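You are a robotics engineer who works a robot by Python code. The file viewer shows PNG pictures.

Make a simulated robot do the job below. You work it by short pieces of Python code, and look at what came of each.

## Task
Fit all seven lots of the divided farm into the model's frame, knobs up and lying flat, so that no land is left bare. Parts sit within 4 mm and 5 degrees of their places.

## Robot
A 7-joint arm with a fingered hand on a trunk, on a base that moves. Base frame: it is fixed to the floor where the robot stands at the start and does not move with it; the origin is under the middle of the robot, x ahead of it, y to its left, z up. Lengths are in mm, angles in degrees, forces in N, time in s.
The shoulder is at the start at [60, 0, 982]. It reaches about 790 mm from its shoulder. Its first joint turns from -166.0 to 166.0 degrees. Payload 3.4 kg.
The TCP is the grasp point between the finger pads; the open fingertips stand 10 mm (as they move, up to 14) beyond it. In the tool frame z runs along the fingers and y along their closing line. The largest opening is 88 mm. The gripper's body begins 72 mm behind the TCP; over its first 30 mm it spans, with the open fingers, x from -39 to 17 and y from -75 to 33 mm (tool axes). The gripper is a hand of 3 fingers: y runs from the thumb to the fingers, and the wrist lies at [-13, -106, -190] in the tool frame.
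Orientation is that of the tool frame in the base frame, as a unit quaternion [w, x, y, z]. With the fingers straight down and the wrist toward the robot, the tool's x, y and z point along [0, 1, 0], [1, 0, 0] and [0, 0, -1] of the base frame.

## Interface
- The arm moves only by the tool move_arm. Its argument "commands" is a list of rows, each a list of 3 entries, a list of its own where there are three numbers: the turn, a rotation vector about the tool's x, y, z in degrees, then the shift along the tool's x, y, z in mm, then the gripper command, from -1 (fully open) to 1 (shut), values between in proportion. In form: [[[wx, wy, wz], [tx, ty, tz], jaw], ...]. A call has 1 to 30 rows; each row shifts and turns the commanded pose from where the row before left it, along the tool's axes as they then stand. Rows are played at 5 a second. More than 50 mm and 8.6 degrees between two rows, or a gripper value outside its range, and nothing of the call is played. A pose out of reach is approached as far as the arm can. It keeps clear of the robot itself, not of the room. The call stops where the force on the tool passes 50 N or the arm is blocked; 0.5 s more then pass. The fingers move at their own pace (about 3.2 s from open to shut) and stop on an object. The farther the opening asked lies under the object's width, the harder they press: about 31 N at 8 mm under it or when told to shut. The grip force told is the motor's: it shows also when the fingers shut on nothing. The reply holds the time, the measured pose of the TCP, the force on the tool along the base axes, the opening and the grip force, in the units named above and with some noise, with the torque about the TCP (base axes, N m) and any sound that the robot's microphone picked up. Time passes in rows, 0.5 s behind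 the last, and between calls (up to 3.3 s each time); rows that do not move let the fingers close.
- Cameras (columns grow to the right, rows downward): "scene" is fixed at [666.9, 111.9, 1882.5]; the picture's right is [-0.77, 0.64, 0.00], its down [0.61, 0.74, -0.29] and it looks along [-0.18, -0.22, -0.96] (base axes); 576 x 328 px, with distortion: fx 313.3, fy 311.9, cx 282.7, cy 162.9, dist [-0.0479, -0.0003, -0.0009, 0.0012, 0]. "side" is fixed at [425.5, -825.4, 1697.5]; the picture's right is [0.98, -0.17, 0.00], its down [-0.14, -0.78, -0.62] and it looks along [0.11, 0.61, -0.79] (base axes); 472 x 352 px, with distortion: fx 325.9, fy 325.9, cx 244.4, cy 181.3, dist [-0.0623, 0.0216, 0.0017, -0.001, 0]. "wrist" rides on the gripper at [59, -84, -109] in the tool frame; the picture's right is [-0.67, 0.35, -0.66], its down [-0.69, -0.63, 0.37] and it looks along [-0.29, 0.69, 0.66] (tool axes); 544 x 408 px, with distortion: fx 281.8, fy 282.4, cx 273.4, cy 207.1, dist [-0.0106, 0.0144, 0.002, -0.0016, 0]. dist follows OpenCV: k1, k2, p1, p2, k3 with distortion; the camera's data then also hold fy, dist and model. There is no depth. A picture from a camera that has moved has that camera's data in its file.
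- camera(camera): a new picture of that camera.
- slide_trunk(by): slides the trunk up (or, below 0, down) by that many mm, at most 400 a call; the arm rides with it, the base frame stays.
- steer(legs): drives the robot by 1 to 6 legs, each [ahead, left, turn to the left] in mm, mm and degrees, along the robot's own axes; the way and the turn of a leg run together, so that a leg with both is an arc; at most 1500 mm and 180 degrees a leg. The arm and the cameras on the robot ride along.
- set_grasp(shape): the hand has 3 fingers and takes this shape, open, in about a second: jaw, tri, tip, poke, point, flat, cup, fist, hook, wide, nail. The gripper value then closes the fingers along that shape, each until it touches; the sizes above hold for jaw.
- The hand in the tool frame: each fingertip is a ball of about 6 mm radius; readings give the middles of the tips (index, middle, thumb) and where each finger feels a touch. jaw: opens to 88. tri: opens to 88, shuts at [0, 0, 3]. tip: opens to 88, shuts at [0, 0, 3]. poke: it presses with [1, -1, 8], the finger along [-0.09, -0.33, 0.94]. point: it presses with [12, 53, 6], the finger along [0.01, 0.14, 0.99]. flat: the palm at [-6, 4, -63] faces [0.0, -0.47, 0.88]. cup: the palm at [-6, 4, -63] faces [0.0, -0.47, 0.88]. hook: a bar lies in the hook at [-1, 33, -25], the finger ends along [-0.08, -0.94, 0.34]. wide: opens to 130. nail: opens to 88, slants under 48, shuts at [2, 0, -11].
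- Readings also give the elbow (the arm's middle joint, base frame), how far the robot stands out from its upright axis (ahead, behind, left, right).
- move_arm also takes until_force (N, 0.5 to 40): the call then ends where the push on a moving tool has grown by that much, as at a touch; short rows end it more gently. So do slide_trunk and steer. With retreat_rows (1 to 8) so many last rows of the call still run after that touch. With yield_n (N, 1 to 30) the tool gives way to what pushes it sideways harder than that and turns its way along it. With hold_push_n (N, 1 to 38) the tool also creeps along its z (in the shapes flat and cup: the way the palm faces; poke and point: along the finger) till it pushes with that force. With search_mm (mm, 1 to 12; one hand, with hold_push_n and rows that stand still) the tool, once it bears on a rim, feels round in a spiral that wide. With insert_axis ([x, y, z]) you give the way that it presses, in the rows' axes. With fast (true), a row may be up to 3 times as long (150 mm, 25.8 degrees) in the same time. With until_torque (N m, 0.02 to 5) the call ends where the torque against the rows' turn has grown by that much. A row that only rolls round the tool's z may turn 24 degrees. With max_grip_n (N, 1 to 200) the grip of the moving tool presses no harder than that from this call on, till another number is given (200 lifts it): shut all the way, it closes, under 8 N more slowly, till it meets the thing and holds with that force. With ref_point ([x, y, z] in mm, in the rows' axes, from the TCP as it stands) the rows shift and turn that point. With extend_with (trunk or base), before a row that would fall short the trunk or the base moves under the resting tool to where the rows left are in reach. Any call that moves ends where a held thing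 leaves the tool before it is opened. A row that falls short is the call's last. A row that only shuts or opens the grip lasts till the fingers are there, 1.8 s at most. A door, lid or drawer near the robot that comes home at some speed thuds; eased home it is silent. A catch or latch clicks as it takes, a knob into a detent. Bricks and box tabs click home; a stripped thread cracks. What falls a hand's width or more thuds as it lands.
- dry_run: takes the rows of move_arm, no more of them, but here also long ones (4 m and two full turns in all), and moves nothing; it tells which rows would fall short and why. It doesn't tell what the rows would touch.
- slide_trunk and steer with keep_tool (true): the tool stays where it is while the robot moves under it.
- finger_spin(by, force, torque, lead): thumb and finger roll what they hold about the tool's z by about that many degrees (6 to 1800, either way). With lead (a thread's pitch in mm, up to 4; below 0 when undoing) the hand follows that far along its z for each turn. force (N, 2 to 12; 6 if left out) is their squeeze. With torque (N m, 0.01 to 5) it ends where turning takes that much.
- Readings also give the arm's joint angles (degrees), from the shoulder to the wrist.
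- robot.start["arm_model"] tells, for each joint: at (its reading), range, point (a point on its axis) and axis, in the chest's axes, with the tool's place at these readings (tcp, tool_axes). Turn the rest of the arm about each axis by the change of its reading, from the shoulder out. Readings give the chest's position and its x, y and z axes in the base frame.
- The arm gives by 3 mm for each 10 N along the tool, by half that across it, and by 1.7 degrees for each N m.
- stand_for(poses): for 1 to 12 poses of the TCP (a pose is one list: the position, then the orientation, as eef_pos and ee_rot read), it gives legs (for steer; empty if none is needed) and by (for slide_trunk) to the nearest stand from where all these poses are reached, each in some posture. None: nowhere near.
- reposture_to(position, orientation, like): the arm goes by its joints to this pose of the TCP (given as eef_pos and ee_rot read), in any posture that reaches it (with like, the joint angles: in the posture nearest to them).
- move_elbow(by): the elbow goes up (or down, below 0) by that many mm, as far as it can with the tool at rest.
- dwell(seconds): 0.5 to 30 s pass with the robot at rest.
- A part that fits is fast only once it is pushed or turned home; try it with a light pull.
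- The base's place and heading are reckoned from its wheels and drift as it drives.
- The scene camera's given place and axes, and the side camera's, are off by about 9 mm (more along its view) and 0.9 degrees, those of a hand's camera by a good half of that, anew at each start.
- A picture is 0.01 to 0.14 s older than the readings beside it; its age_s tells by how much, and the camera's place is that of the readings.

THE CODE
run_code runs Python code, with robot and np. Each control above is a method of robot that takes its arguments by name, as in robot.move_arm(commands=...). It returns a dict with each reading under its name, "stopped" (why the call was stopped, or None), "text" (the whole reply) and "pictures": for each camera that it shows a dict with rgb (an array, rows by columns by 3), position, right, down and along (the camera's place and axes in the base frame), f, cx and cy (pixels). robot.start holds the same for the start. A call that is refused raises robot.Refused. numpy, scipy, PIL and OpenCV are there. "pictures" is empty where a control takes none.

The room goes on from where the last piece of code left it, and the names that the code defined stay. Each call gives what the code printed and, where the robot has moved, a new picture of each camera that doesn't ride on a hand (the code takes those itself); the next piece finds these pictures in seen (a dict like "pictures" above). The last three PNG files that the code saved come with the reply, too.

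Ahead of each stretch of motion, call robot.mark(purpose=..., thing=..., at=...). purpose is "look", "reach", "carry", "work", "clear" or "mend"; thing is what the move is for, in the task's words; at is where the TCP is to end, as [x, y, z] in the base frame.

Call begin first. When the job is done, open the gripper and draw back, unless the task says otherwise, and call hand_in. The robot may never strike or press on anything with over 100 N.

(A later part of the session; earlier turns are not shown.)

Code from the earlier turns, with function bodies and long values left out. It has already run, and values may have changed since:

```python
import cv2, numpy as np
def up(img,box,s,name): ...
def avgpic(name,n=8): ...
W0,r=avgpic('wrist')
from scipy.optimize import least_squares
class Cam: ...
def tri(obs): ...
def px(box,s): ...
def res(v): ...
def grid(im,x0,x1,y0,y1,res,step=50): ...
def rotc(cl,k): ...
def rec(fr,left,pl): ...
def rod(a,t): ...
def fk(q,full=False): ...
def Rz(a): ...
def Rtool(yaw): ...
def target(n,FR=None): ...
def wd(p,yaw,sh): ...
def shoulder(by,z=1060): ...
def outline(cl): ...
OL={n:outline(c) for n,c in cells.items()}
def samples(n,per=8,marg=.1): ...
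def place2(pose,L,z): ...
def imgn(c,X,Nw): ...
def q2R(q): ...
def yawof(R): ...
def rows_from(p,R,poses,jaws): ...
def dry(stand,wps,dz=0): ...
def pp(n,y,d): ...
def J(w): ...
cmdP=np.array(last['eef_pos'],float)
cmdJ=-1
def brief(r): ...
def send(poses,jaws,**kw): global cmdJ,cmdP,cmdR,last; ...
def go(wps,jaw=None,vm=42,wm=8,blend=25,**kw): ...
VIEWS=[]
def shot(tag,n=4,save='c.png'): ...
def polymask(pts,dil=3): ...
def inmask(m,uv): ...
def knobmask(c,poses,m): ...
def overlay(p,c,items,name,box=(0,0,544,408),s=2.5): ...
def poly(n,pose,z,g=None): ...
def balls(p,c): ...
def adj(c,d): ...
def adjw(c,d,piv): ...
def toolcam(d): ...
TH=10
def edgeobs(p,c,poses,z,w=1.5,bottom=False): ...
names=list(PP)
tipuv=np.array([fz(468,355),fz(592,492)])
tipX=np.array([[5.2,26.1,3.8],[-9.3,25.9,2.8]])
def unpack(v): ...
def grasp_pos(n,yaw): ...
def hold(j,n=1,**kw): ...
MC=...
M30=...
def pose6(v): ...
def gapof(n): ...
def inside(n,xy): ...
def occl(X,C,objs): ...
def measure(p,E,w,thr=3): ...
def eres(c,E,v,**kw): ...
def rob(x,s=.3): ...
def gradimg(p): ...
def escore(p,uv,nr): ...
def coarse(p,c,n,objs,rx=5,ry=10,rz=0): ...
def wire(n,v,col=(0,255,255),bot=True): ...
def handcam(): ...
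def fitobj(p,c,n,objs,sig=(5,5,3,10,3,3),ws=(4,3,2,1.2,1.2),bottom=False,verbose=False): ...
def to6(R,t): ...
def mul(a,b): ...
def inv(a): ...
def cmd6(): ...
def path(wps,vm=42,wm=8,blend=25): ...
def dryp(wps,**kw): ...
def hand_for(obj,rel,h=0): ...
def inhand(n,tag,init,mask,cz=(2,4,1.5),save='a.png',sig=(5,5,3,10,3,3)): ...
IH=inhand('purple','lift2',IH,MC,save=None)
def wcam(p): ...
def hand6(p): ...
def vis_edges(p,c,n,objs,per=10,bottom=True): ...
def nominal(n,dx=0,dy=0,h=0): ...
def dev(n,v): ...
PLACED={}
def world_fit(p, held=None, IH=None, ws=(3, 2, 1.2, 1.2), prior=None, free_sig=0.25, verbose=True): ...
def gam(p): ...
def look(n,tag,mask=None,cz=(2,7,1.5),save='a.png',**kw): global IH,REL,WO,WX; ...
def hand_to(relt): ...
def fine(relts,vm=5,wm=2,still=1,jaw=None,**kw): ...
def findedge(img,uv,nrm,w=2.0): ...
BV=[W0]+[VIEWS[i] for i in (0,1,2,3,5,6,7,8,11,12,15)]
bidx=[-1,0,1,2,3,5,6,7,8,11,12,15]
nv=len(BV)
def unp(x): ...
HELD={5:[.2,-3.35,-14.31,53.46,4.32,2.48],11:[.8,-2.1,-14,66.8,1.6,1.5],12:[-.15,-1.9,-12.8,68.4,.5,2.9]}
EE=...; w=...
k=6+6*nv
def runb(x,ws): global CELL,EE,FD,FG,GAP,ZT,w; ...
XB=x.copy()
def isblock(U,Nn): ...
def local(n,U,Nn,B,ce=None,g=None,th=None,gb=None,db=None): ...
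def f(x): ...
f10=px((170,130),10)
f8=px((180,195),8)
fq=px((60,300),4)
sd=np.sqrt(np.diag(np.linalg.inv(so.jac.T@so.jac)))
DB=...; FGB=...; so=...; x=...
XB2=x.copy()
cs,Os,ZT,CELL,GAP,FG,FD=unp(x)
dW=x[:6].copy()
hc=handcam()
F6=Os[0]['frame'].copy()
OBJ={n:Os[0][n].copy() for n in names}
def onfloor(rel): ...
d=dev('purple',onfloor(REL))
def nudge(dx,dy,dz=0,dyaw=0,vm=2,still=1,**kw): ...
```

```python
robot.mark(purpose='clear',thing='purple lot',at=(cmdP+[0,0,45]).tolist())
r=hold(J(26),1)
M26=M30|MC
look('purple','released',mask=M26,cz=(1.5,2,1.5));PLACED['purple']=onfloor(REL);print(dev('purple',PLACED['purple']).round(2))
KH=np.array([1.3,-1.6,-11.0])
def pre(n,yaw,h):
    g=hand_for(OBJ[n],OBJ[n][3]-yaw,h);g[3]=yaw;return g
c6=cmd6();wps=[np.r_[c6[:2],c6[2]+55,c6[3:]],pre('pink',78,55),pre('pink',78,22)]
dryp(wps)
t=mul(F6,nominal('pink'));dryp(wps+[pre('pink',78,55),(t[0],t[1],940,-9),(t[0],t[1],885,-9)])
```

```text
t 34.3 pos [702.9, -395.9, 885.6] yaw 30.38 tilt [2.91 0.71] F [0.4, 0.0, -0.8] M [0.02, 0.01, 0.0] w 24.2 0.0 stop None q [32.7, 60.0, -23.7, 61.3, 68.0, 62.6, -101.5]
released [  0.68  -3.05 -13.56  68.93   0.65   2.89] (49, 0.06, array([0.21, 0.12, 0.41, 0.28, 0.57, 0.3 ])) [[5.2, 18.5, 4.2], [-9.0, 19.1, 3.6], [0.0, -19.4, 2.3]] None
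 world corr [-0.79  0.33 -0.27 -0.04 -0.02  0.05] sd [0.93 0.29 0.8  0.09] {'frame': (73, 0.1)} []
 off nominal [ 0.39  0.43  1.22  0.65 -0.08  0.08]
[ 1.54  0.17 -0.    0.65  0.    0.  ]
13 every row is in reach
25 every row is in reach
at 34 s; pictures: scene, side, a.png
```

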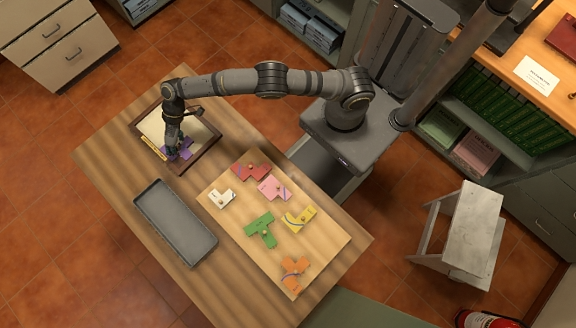

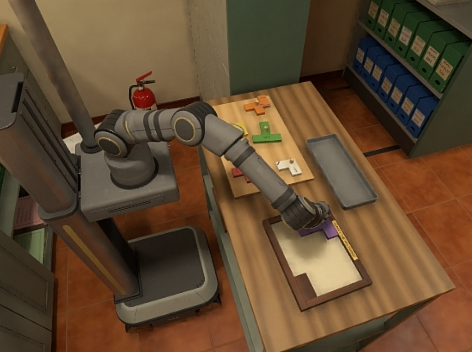

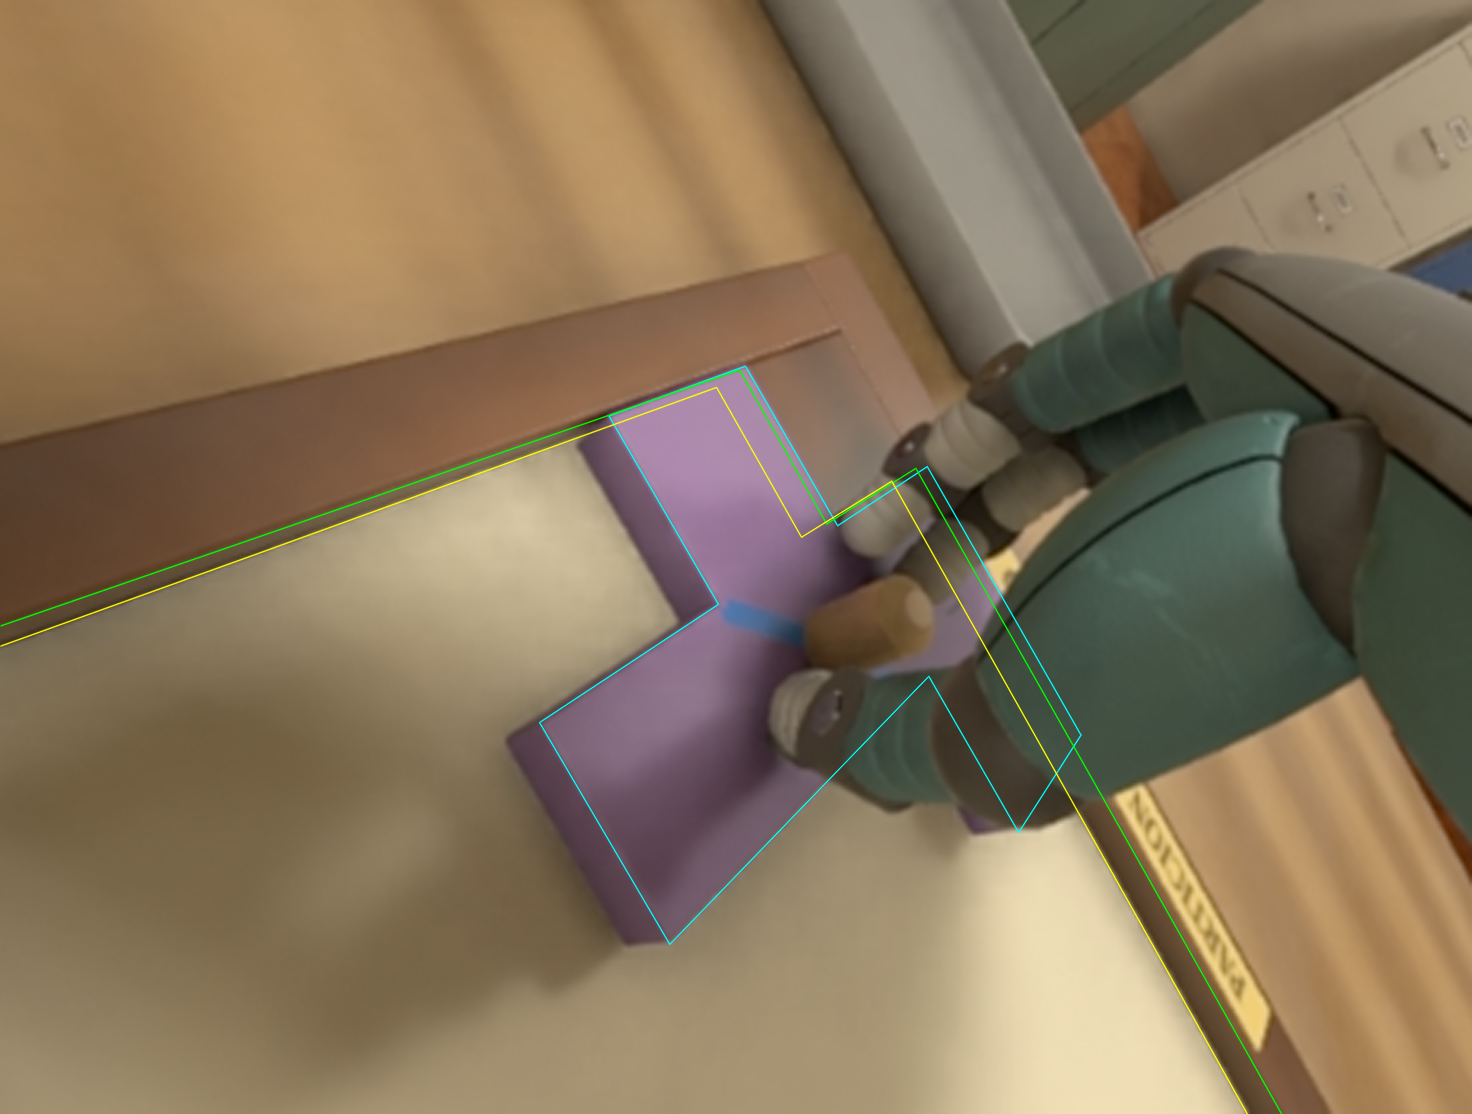

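```python
def board_fit(n,tag,mask,save=None,cz=(3,1,0)):
    p=shot(tag,save=None);p['mask']=mask;v0=mul(inv(hand6(p)),OBJ[n])
    v=coarse(p,hc,n,{n:v0},*cz);o=fitobj(p,hc,n,{n:v},sig=(3,3,1,3,.2,.2),ws=(3,2,1.2,1.2));print(tag,'exp',v0[:4].round(2),'got',o[0].round(2),o[1:])
    if save:overlay(p,hc,wire(n,o[0]),save,(100,120,400,400),3.5)
    return o[0]
def approach(n,yaw,wps):
    global IH
    robot.mark(purpose='reach',thing=n+' lot',at=pre(n,yaw,0)[:3].tolist())
    r=go(wps,J(28),blend=30)
    if r['stopped']:return False
    IH=board_fit(n,'pre_'+n,M26)
    g=cmd6();g[:3]+=pose6(g)[0]@(IH[:3]-KH)
    r=go([g],J(28),vm=12)
    IH=board_fit(n,'at_'+n,M26,'a.png');return not r['stopped']
def grip(n):
    global IH
    r=hold(1,1,max_grip_n=5);IH=inhand(n,'grip_'+n,IH,MC,(2,6,0),save='b.png')
ok=approach('pink',78,wps)
if ok and np.abs(IH[:2]-KH[:2]).max()<.8 and abs(IH[2]-KH[2])<1.3:grip('pink')
```

```text
t 37.4 pos [529.2, -78.2, 909.3] yaw 77.83 tilt [0.35 0.08] F [0.7, 0.0, 0.6] M [0.03, 0.01, 0.02] w 26.1 0.0 stop None q [4.5, 16.5, -12.4, 125.8, 55.7, 52.1, -129.0]
pre_pink exp [  0.91   0.7  -33.54 -71.73] got [  2.48   2.41 -34.58 -71.74   0.44   0.18] (52, 0.13, array([0.48, 0.12, 0.44, 0.13, 0.18, 0.19]))
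t 38.6 pos [525.4, -76.5, 886.0] yaw 77.83 tilt [0.35 0.08] F [1.1, -0.6, 3.5] M [0.01, 0.01, -0.01] w 26.4 0.1 stop None q [5.4, 20.0, -11.2, 126.8, 59.5, 49.7, -133.9]
at_pink exp [  1.25  -2.76 -11.72 -71.69] got [  1.73  -1.45 -11.48 -71.74   0.18   0.2 ] (58, 0.1, array([0.09, 0.12, 0.19, 0.12, 0.12, 0.17]))
t 40.2 pos [525.2, -75.0, 885.8] yaw 77.94 tilt [ 0.23 -0.02] F [0.0, 0.7, 3.0] M [-0.03, 0.04, 0.01] w 7.1 5.0 stop None q [5.3, 19.9, -11.2, 126.9, 59.4, 49.6, -133.8]
grip_pink [  0.5   -2.25 -10.91 -71.84   0.2    0.42] (61, 0.1, array([0.18, 0.26, 0.42, 0.23, 0.2 , 0.45])) [[5.1, 7.1, 2.4], [-9.2, 7.6, 3.0], [0.7, -11.0, 2.0]] [[3.8, 4.9, 4.6], [-7.0, 5.2, 3.6], [0.8, -9.9, 4.8]]
at 40 s; pictures: scene, side, a.png, b.png
```

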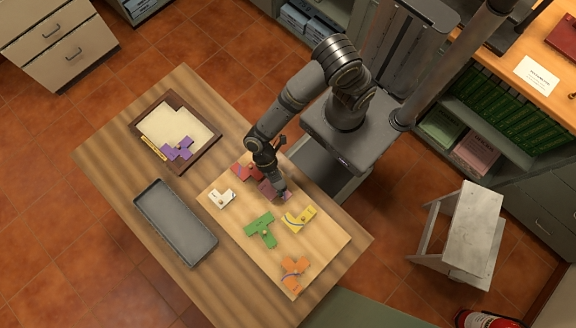

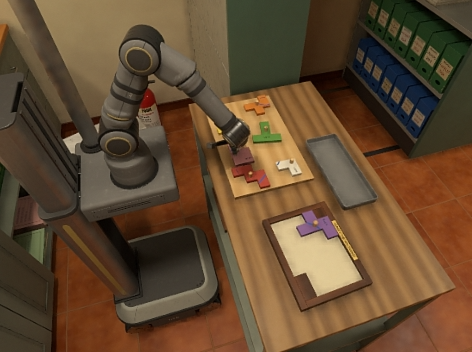

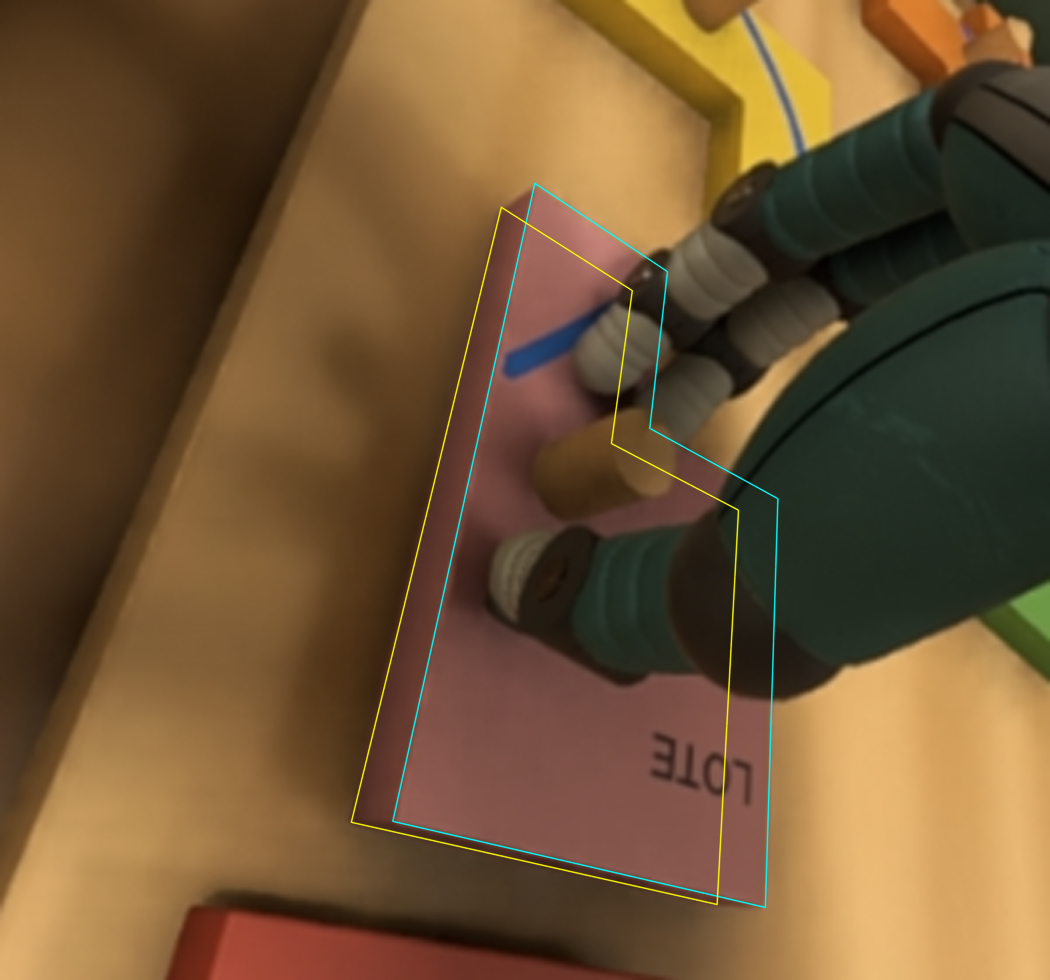

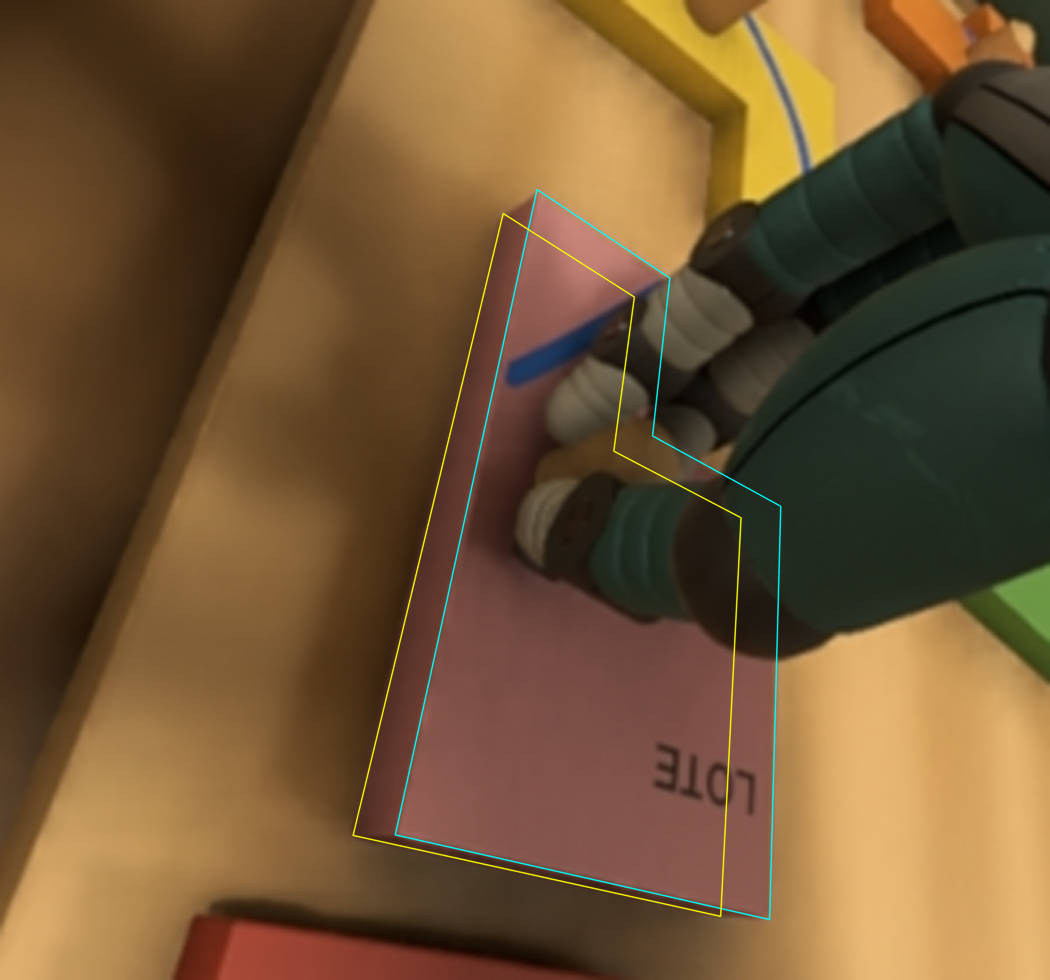

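```python
def place_hand(n,dx=0,dy=0,h=0):return mul(mul(F6,nominal(n,dx,dy,h)),inv(IH))
def lift(n,h=22):
    global IH
    robot.mark(purpose='carry',thing=n+' lot',at=place_hand(n)[:3].tolist())
    c6=cmd6();c6[2]+=h;r=go([c6],1,vm=12)
    IH=inhand(n,'lift_'+n,IH,MC,(2,6,1.5));return r
r=lift('pink')
```

```text
t 41.5 pos [525.7, -76.7, 907.1] yaw 77.83 tilt [0.35 0.08] F [-0.2, -0.8, -0.2] M [-0.01, -0.02, 0.01] w 6.1 3.5 stop None q [4.7, 16.1, -11.9, 126.8, 56.1, 51.4, -129.4]
lift_pink [  1.27  -2.32 -12.2  -72.33   2.     0.06] (53, 0.12, array([0.31, 0.35, 0.6 , 0.31, 0.25, 0.59])) [[5.1, 7.1, 2.4], [-9.7, 8.3, 3.0], [0.3, -11.8, 2.3]] [[3.4, 4.4, 4.0], [-5.9, 3.7, 2.7], [-1.6, -8.4, 2.8]]
at 41 s; pictures: scene, side, a.png
```

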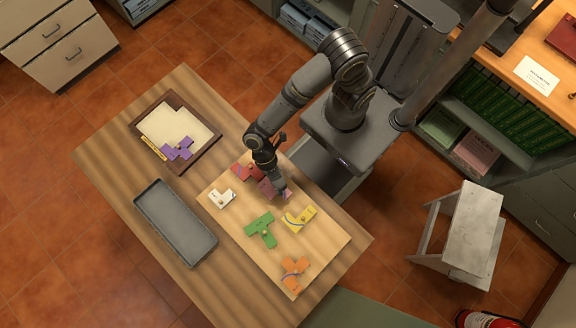

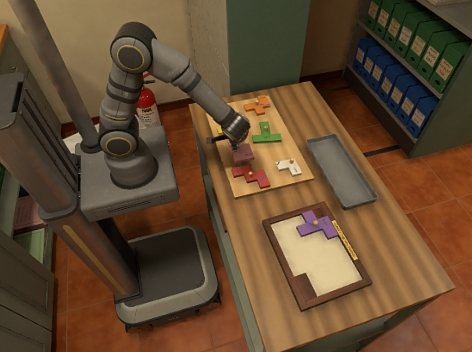

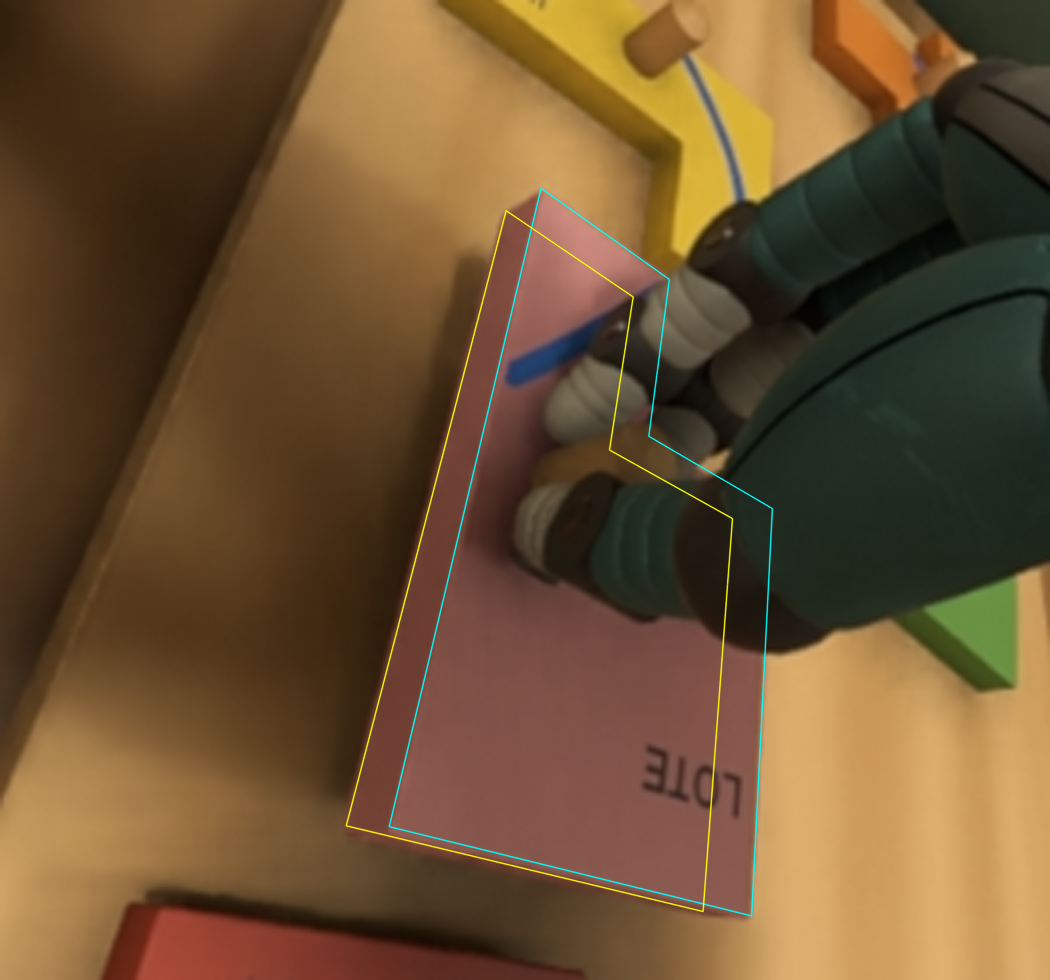

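```python
def _ve(p,c,n,objs,per=10,bottom=True):
    U,Nn,I=samples(n,per,.08);R,t=pose6(objs[n]);B=np.r_[np.zeros(len(U)),np.ones(len(U))];U=np.r_[U,U];Nn=np.r_[Nn,Nn];I=np.r_[I,I]
    X=local(n,U,Nn,B)@R.T+t;Nw=np.c_[Nn,0*B]@R.T
    near=((c.t-X)*Nw).sum(1)*(-1 if n=='frame' else 1)>0
    uv,nr=imgn(c,X,Nw);uv=np.clip(np.nan_to_num(uv),-1e4,1e4);h=len(U)//2;sw=np.abs(((uv[:h]-uv[h:])*nr[:h]).sum(1));sw=np.r_[sw,sw]
    m=knobmask(c,[v[:3] for k,v in objs.items() if k!='frame'],p['mask'])
    narrow=near&(sw<2.5)&(sw>.4)
    if n!='frame':narrow&=(B==0)
    Xo=X-Nw*(.9 if n=='frame' else 0)
    ok=((B==0)|(near&bottom))&~narrow&~inmask(m,uv)&(((X-c.t)@c.R)[:,2]>30)&~occl(Xo,c.t,{k:v for k,v in objs.items() if not(k==n=='frame')})
    if n=='frame':ok&=(B==0)|~occl(Xo,c.t,{n:objs[n]})
    return dict(n=n,U=U[ok],N=Nn[ok],B=B[ok],I=I[ok],uv=uv[ok],nr=nr[ok],near=near[ok])
BOT=True
def inhand(n,tag,init,mask,cz=(2,4,1.5),save='a.png',sig=(2,2,2,10,3,3)):
    p=shot(tag,save=None);p['mask']=mask
    v=coarse(p,hc,n,{n:init},*cz);o=fitobj(p,hc,n,{n:v},sig=sig)
    if BOT and not tag.startswith('grip'):o=fitobj(p,hc,n,{n:o[0]},sig=sig,bottom=True,ws=(3,2,1.2,1.2))
    print(tag,o[0].round(2),o[1:])
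    if save:overlay(p,hc,wire(n,o[0]),save,(100,120,400,400),3.5)
    return o[0]
IH=inhand('pink','lift',IH,MC,(1,1,0),save='b.png')
H=place_hand('pink',0,0,17);c6=cmd6();print(H.round(1))
wps=[np.r_[c6[:2],938,c6[3:]],np.r_[H[:2],930,H[3:]],H]
if dryp(wps,vm=32,wm=7,blend=15):
    ps=path(wps,32,7,15);ps+=[ps[-1]]*2;r=send(ps,[1]*len(ps));print(np.array(r['eef_pos'])-cmdP)
    look('pink','hover')
```

```text
lift [  1.33  -1.93 -12.05 -72.12   2.07   0.32] (101, 0.21, array([0.07, 0.13, 0.2 , 0.12, 0.13, 0.23]))
[ 633.2 -372.7  900.5   -9.1   -2.1    0. ]
16 every row is in reach
t 45.3 pos [633.1, -371.9, 901.0] yaw -9.17 tilt [ 0.01 -1.95] F [-0.2, -1.0, -0.5] M [0.03, 0.03, 0.0] w 5.6 4.4 stop None q [18.6, 33.1, -27.3, 105.8, 77.9, 26.4, -89.8]
[-0.08493588  0.84270913  0.54700245]
hover [  1.12  -2.07 -12.08 -67.21   3.41   1.46] (93, 0.24, array([0.09, 0.14, 0.19, 0.14, 0.12, 0.24]))
 world corr [ 1.11  0.55 -1.52 -0.02  0.01  0.07] sd [0.1  0.15 0.31 0.04] {'frame': (178, 0.17), 'purple': (45, 0.43)} [-0.13 -0.47  0.05]
 off nominal [ 0.72 -0.17 18.76  4.97  1.82  0.53]
at 45 s; pictures: scene, side, b.png, a.png
```

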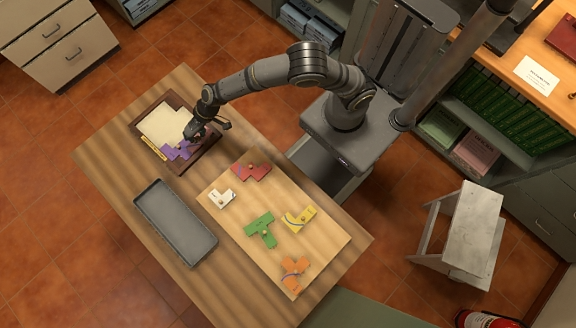

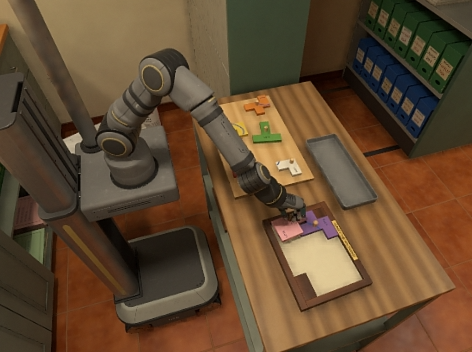

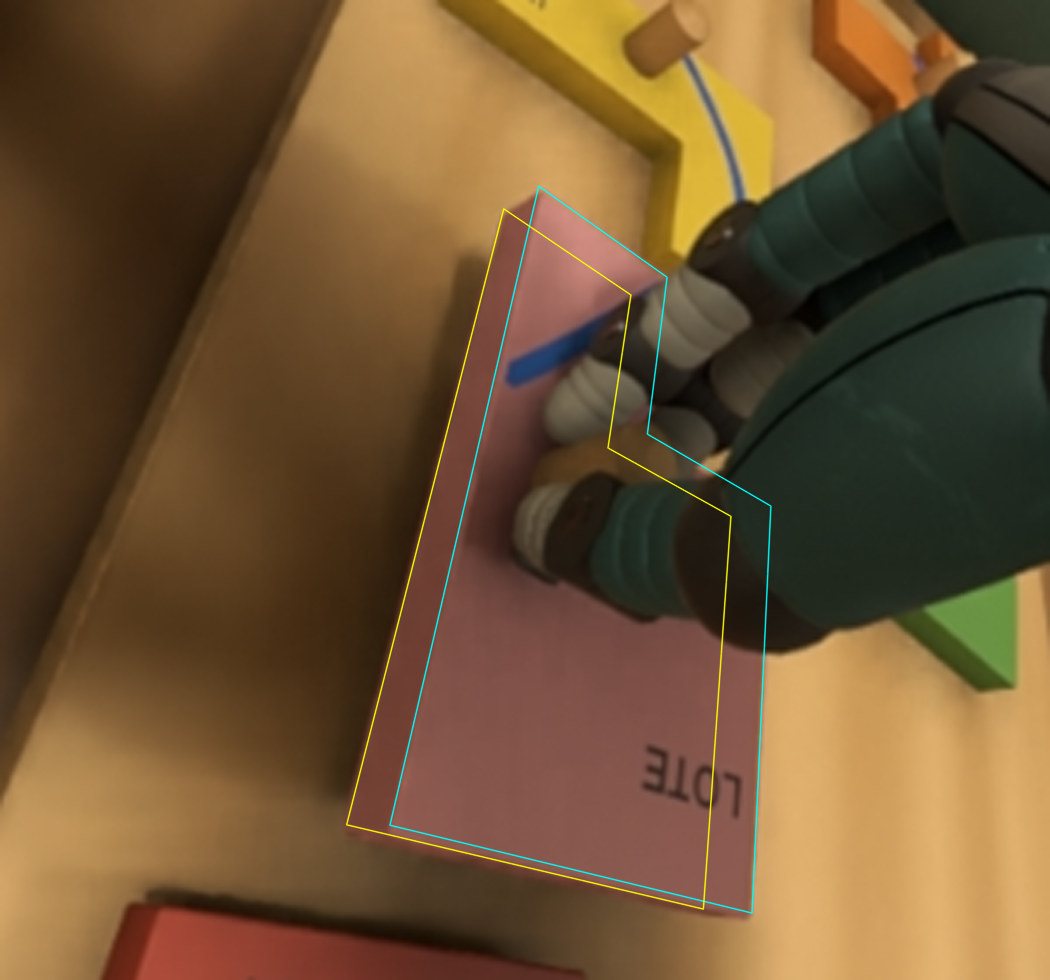

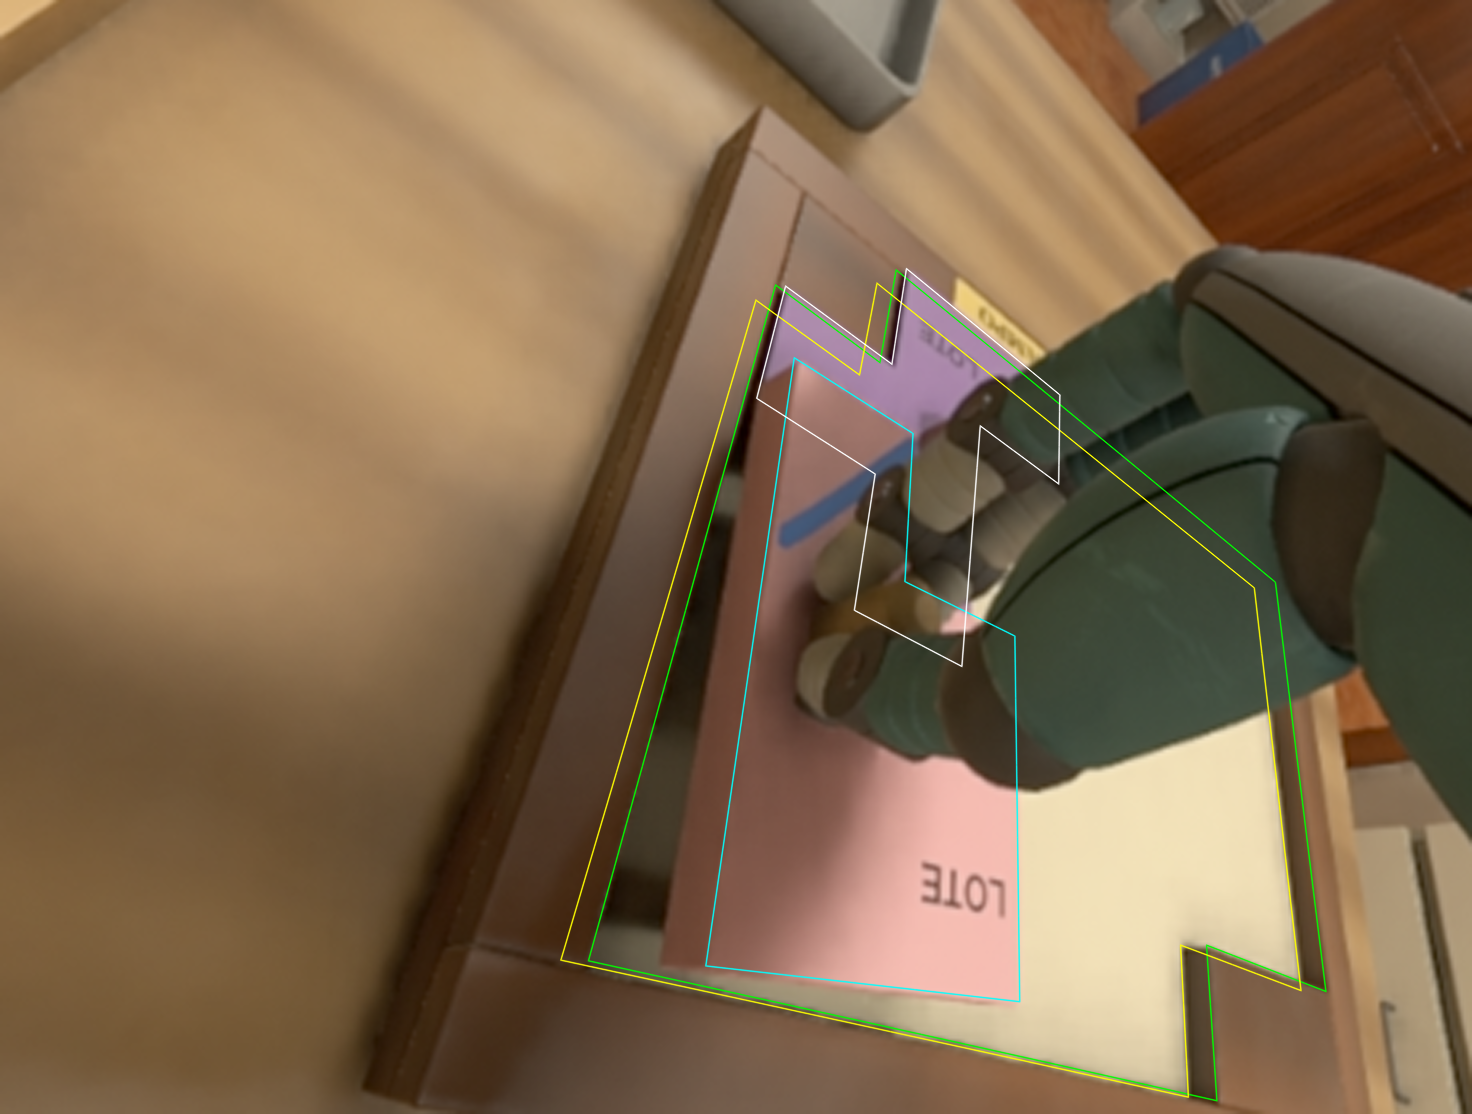

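```python
p=VIEWS[-1]
for TH in (10,9.5,9):
  for bt in (False,True):
    o=fitobj(p,hc,'pink',{'pink':IH},sig=(2,2,2,10,3,3),bottom=bt,verbose=True);print(TH,bt,o[0].round(2),o[1:])
TH=10
print(OL['pink'][0])
up(gam(p)['rgb'],(170,150,340,390),5.5,'b.png')
overlay(gam(p),hc,wire('pink',IH),'a.png',(170,150,340,390),5.5);
```

```text
[(1, 0, 11, -0.0), (3, 0, 1, -0.58), (4, 0, 10, -0.03), (5, 0, 30, -0.01)]
10 False [  0.45  -2.54 -11.66 -67.79   3.6    1.23] (52, 0.12, array([1.44, 0.36, 1.11, 0.47, 0.48, 0.65]))
[(0, 1, 19, 0.1), (1, 0, 11, -0.12), (3, 0, 2, -0.68), (4, 0, 10, 0.19), (5, 0, 26, 0.45), (5, 1, 26, -0.45)]
10 True [  1.1   -2.07 -12.07 -67.2    3.42   1.45] (94, 0.25, array([0.09, 0.14, 0.19, 0.14, 0.12, 0.24]))
[(1, 0, 11, -0.0), (3, 0, 1, -0.58), (4, 0, 10, -0.03), (5, 0, 30, -0.01)]
9.5 False [  0.45  -2.54 -11.66 -67.79   3.6    1.23] (52, 0.12, array([1.44, 0.36, 1.11, 0.47, 0.48, 0.65]))
[(0, 1, 19, 0.06), (1, 0, 11, -0.12), (3, 0, 2, -1.23), (4, 0, 10, 0.1), (5, 0, 17, 0.18), (5, 1, 19, -0.37)]
9.5 True [  0.96  -1.76 -11.84 -67.08   3.43   1.78] (78, 0.21, array([0.09, 0.15, 0.19, 0.14, 0.13, 0.25]))
[(1, 0, 11, -0.0), (3, 0, 1, -0.58), (4, 0, 10, -0.03), (5, 0, 30, -0.01)]
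9 False [  0.45  -2.54 -11.66 -67.79   3.6    1.23] (52, 0.12, array([1.44, 0.36, 1.11, 0.47, 0.48, 0.65]))
[(0, 1, 20, 0.04), (1, 0, 11, -0.13), (3, 0, 1, -0.89), (4, 0, 10, 0.07), (5, 0, 17, 0.23), (5, 1, 14, -0.19)]
9 True [  0.78  -1.56 -11.63 -66.96   3.5    1.95] (73, 0.22, array([0.09, 0.16, 0.2 , 0.15, 0.14, 0.26]))
[[-0.5 -1.5]
 [ 1.5 -1.5]
 [ 1.5  0.5]
 [ 0.5  0.5]
 [ 0.5  1.5]
 [-0.5  1.5]]
at 45 s; pictures: b.png, a.png
```

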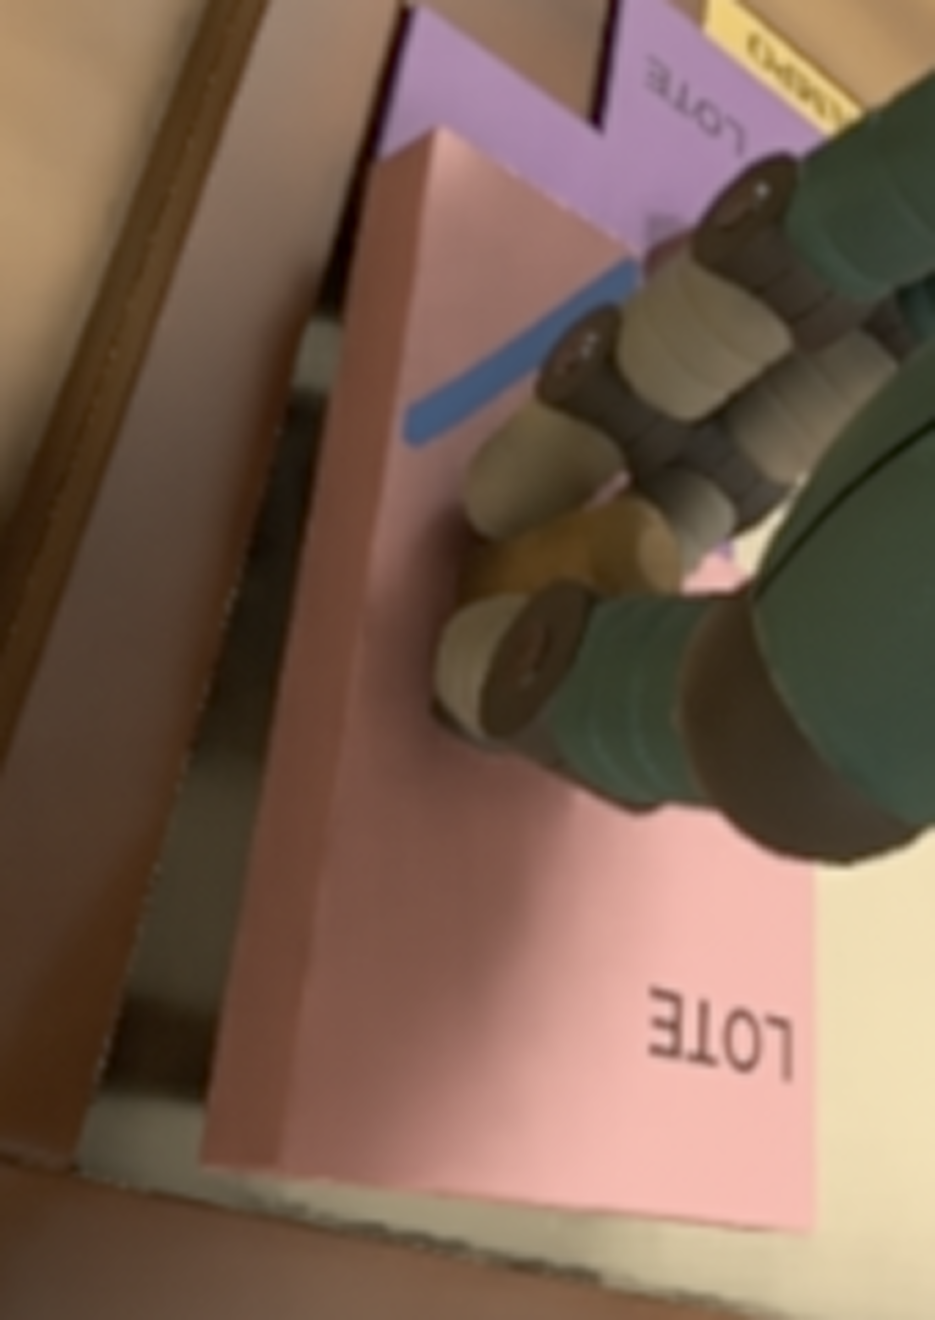

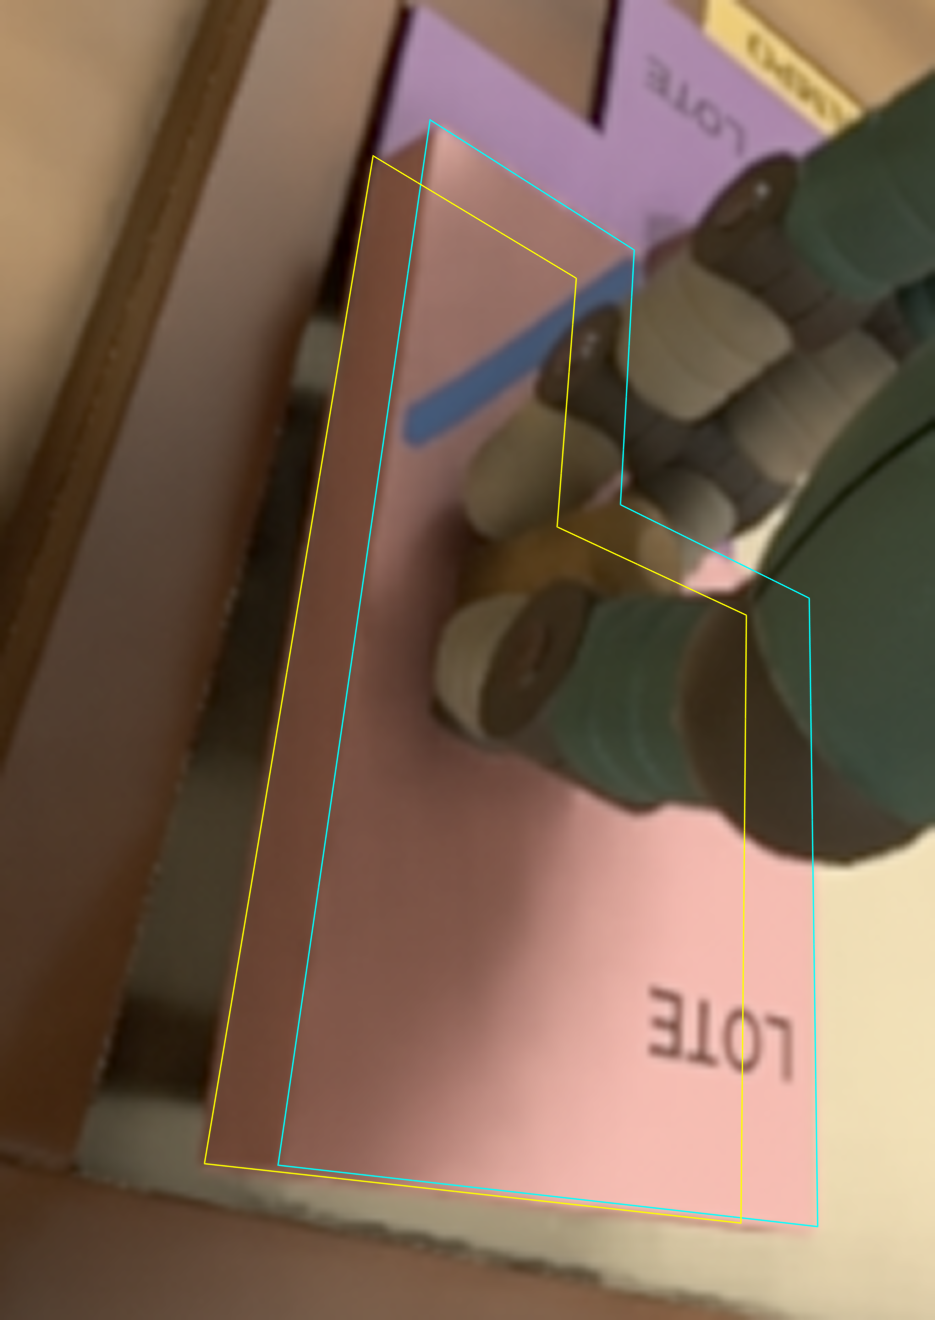

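```python
for q,n,v0 in [(VIEWS[5],'purple',HELD[5]),(VIEWS[11],'purple',HELD[11]),(VIEWS[12],'purple',HELD[12]),(VIEWS[15],'purple',HELD[12]),(VIEWS[-2],'pink',[1.3,-2.3,-12,-72.2,2,.3]),(VIEWS[-1],'pink',IH)]:
  for TH in (10,10.5,11,11.5):
    o=fitobj(q,hc,n,{n:v0},sig=(2,2,2,10,3,3),bottom=True,ws=(3,3,2,2));E=measure(q,vis_edges(q,hc,n,{n:o[0]}),2);e=eres(hc,E,o[0]);print(q['tag'],TH,o[0].round(2),len(e),np.mean(np.minimum(np.abs(e),1)).round(3))
TH=10
```

```text
lift_purple 10 [  0.56  -3.5  -14.79  53.57   4.79   2.97] 117 0.415
lift_purple 10.5 [  0.76  -3.6  -14.83  53.65   4.57   2.86] 117 0.259
lift_purple 11 [  1.01  -3.77 -15.    53.66   4.43   2.64] 115 0.132
lift_purple 11.5 [  1.27  -3.96 -15.2   53.66   4.29   2.4 ] 116 0.16
lift2 10 [  0.55  -1.75 -13.69  66.89   2.27   1.5 ] 100 0.372
lift2 10.5 [  0.77  -1.76 -13.7   66.96   2.04   1.76] 102 0.318
lift2 11 [  1.03  -1.89 -13.84  66.99   1.9    1.66] 103 0.259
lift2 11.5 [  1.29  -2.02 -13.96  66.99   1.82   1.61] 102 0.263
hover 10 [  0.24  -2.22 -13.38  68.45   0.86   3.41] 99 0.374
hover 10.5 [  0.52  -2.32 -13.55  68.53   0.65   3.26] 102 0.276
hover 11 [  0.82  -2.47 -13.73  68.61   0.47   3.01] 101 0.217
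hover 11.5 [  1.13  -2.66 -13.98  68.69   0.33   2.68] 102 0.259
down 10 [  0.21  -2.49 -13.24  68.43   1.13   3.73] 102 0.314
down 10.5 [  0.45  -2.57 -13.33  68.52   0.92   3.53] 103 0.205
down 11 [  0.71  -2.7  -13.45  68.6    0.77   3.23] 103 0.152
down 11.5 [  0.98  -2.83 -13.6   68.68   0.63   2.9 ] 102 0.244
lift 10 [  1.3   -1.85 -11.88 -72.28   2.16   0.49] 102 0.374
lift 10.5 [  1.43  -2.24 -12.32 -72.12   2.02  -0.08] 102 0.274
lift 11 [  1.61  -2.51 -12.62 -72.12   1.91  -0.23] 102 0.185
lift 11.5 [  1.73  -2.89 -13.05 -71.98   1.75  -0.65] 102 0.185
hover 10 [  1.07  -2.06 -11.99 -67.33   3.47   1.41] 103 0.474
hover 10.5 [  1.19  -2.36 -12.25 -67.37   3.43   1.12] 103 0.369
hover 11 [  1.3   -2.76 -12.6  -67.26   3.36   0.69] 103 0.265
hover 11.5 [  1.36  -3.22 -13.03 -67.05   3.26   0.14] 102 0.205
at 45 s; pictures: none, as the robot has not moved
```

```python
TH=11
pv=VIEWS[-1];IH=fitobj(pv,hc,'pink',{'pink':IH},sig=(2,2,2,10,3,3),bottom=True)[0]
rel_i=[i for i,q in enumerate(VIEWS) if q['tag']=='released'][0]
bidx=[-1,0,1,2,3,5,6,7,8,11,12,rel_i,99];BV=[W0]+[VIEWS[i] for i in bidx[1:-1]]+[pv];bb=[Cam(p) for p in BV];k0=6+6*nv;nv=len(BV);k=6+6*nv
x=np.r_[XB2[:k0],np.zeros(6),XB2[k0:]];x[k+36:k+39]=[.8,.3,.7];x[k+24]+=1;x[k+26]-=1
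def unp(x):
    k=6+6*nv;cs=[adjw(adj(b,x[:6]),x[6+6*i:12+6*i],b.t) for i,b in enumerate(bb)];z,ce,g=x[k+21:k+24]
    O={n:np.r_[x[k+3*i:k+3*i+2],z,x[k+3*i+2],0,0] for i,n in enumerate(names)};k+=24
    O['frame']=np.r_[x[k:k+4],0,0];fg,fd=x[k+4:k+6];Os=[]
    for i in bidx:
        o=dict(O)
        if i in(6,7,8):o['purple']=x[k+6:k+12]
        elif i>=15:o['purple']=mul(O['frame'],[ce+x[k+12],2*ce+x[k+13],TH-fd,90+x[k+14],0,0])
        elif i>3:del o['purple']
        if i==99:del o['pink']
        Os.append(o)
    return cs,Os,z,ce,g,fg,fd
def f(x):
    cs,Os,z,ce,g,fg,fd=unp(x);r=[]
    for c,o,Es in zip(cs,Os,EE):
        for E in Es:r.append(.7*rob(eres(c,E,o[E['n']],ce=ce,g=-fg if E['n']=='frame' else g,th=fd,gb=x[-2],db=x[-1]),.3*w))
    r+=[x[:6]/[4,4,5,.4,.4,.4],x[6:12]/[4,4,.8,.15,.15,.4],x[12:6+6*nv]/np.tile([.8,.8,.8,.15,.15,.15],nv-1),(toolcam(x[:6]).proj(tipX)-tipuv).ravel()]
    R,t=pose6(Os[0]['frame']);ax,ay,bx,by=2.5*ce+fg,3.5*ce+fg,1.5*ce+x[-2],2.5*ce+x[-2]
    for j,uv,X in ((6,f8(553,259),(ax,ay,0)),(6,f8(446,665),(bx,by,-x[-1])),(6,f8(402,680),(bx,by,-fd)),(7,fq(340,429),(-ax,ay,0))):
        r.append((cs[j].proj(R@X+t)-uv)/.4)
    return np.concatenate(r)
for w in (3,2,1.5,1.5):
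    cs,Os,ZT,CELL,GAP,FG,FD=unp(x);FGB,DB=x[-2:];EE=[]
    for i,p,c,o in zip(bidx,BV,cs,Os):
        al=dict(o)
        if i in HELD:al['purple']=mul(hand6(p),HELD[i])
        if i==99:al['pink']=mul(hand6(p),IH)
        Es=[]
        for n in o:
            if n=='frame' and i in(1,2,3,5):continue
            sp=(i==rel_i and n=='purple')
            E=vis_edges(p,c,n,al,per=12 if sp else 6,bottom=(n=='frame' or sp))
            if n=='frame' and i<=0:kk=~(E['near']&(E['B']==0));E={a:(b[kk] if a!='n' else b) for a,b in E.items()}
            E=measure(p,E,w if i>0 else min(w,1.5))
            if len(E['U'])>3:Es.append(E)
        EE.append(Es)
    so=least_squares(f,x,max_nfev=15);x=so.x
XB3=x.copy();cs,Os,ZT,CELL,GAP,FG,FD=unp(x);FGB,DB=x[-2:];sd=np.sqrt(np.diag(np.linalg.inv(so.jac.T@so.jac)))
print(dW.round(2),x[:6].round(2));print(np.c_[bidx,x[6:k].reshape(-1,6)].round(2));print(x[k+21:].round(2));print(sd[k+21:].round(2))
for i,c,o,Es in zip(bidx,cs,Os,EE):
    for E in Es:
        if E['n']=='frame' or i>=15:
            e=eres(c,E,o[E['n']]);print(i,E['n'],[(int(i),int(b),int(((E['I']==i)&(E['B']==b)).sum()),round(float(np.median(e[(E['I']==i)&(E['B']==b)])),2)) for i,b in sorted(set(zip(E['I'],E['B'])))])
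dW=x[:6].copy();hc=handcam();F6=Os[0]['frame'].copy();OBJ={n:Os[0][n].copy() for n in names};PLACED['purple']=mul(inv(F6),Os[-1]['purple'])
look('pink','hover',cz=(1,1,0))
```

```text
[-2.29  2.95  3.39 -0.63  0.01 -0.42] [-2.1   3.24  3.77 -0.57 -0.03 -0.48]
[[-1.    0.21 -0.62  0.33 -0.04  0.02  0.06]
 [ 0.    0.92 -0.58 -0.7   0.02 -0.05 -0.01]
 [ 1.   -0.25 -0.41 -0.11  0.05  0.08 -0.01]
 [ 2.    0.42  0.43 -0.08 -0.04  0.03 -0.17]
 [ 3.   -0.17  0.37  1.18 -0.08 -0.01  0.04]
 [ 5.   -0.24 -0.11 -1.15  0.09  0.1   0.06]
 [ 6.   -0.78  0.09  0.92  0.14  0.04 -0.03]
 [ 7.    1.07 -0.18  0.03 -0.05 -0.02 -0.07]
 [ 8.   -0.28  0.58 -0.42  0.05 -0.    0.03]
 [11.   -0.27 -0.05 -0.57 -0.    0.09 -0.01]
 [12.   -0.18  0.03  0.03  0.05  0.04 -0.08]
 [18.    0.45  0.13 -0.32 -0.08 -0.15  0.01]
 [99.   -0.69 -0.27  0.87 -0.05  0.02  0.19]]
[ 874.17   33.92    0.51  684.26 -470.76  869.19    8.9     0.58    8.39  646.18 -323.65  876.67   99.63  -19.62   -3.12   -0.06    0.21    0.56    1.07
    0.19]
[0.93 0.06 0.03 1.31 0.6  0.91 0.16 0.2  0.15 0.99 0.52 0.89 0.21 0.32 0.2  0.37 0.23 0.15 0.17 0.22]
-1 frame [(4, 0, 5, 0.07), (6, 0, 24, -0.04), (7, 0, 7, -0.11)]
0 frame [(0, 1, 5, -0.11), (1, 0, 12, 0.2), (2, 1, 15, -0.09), (3, 1, 9, -0.04), (4, 0, 6, 0.13), (6, 0, 24, -0.11), (7, 0, 17, -0.12)]
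6 frame [(3, 1, 22, 0.05), (4, 0, 5, 0.95), (5, 0, 3, 0.15), (5, 1, 3, 0.2)]
7 frame [(3, 0, 3, -0.22), (3, 1, 18, 0.03), (6, 0, 11, 0.0)]
8 frame [(3, 0, 2, -0.15), (3, 1, 21, 0.0), (6, 0, 10, -0.04)]
11 frame [(3, 1, 21, -0.01), (6, 0, 15, 0.05)]
12 frame [(3, 0, 1, -0.27), (3, 1, 15, -0.02), (4, 0, 5, -0.31), (6, 0, 19, -0.53), (6, 1, 14, 0.22)]
18 purple [(1, 1, 1, 1.37), (2, 0, 12, -0.13), (3, 0, 12, -0.14), (4, 0, 12, 0.04), (4, 1, 12, -0.13), (5, 1, 12, -0.24), (6, 0, 12, 0.11), (6, 1, 12, 0.03), (7, 0, 11, -0.3)]
18 frame [(3, 1, 13, 0.14), (4, 0, 1, -1.17), (6, 0, 13, -0.1), (6, 1, 12, 0.29)]
99 purple [(0, 0, 9, -0.0), (1, 0, 6, 0.36), (2, 0, 6, 0.34), (3, 0, 5, 0.54)]
99 frame [(0, 0, 6, -0.02), (0, 1, 6, -0.12), (1, 0, 12, -0.26), (2, 0, 16, 0.02), (2, 1, 16, 0.02), (4, 0, 6, 0.21), (6, 0, 24, -0.41), (7, 0, 27, 0.21)]
hover [  1.57  -2.98 -12.77 -67.23   3.35   0.82] (102, 0.18, array([0.09, 0.13, 0.18, 0.14, 0.12, 0.25]))
 world corr [ 0.51  0.25 -0.95 -0.22  0.04  0.01] sd [0.11 0.15 0.29 0.05] {'frame': (186, 0.18), 'purple': (43, 0.12)} [-0.1  -0.32  0.07]
 off nominal [ 0.74 -0.8  17.21  4.99  1.55  0.01]
at 45 s; pictures: a.png
```

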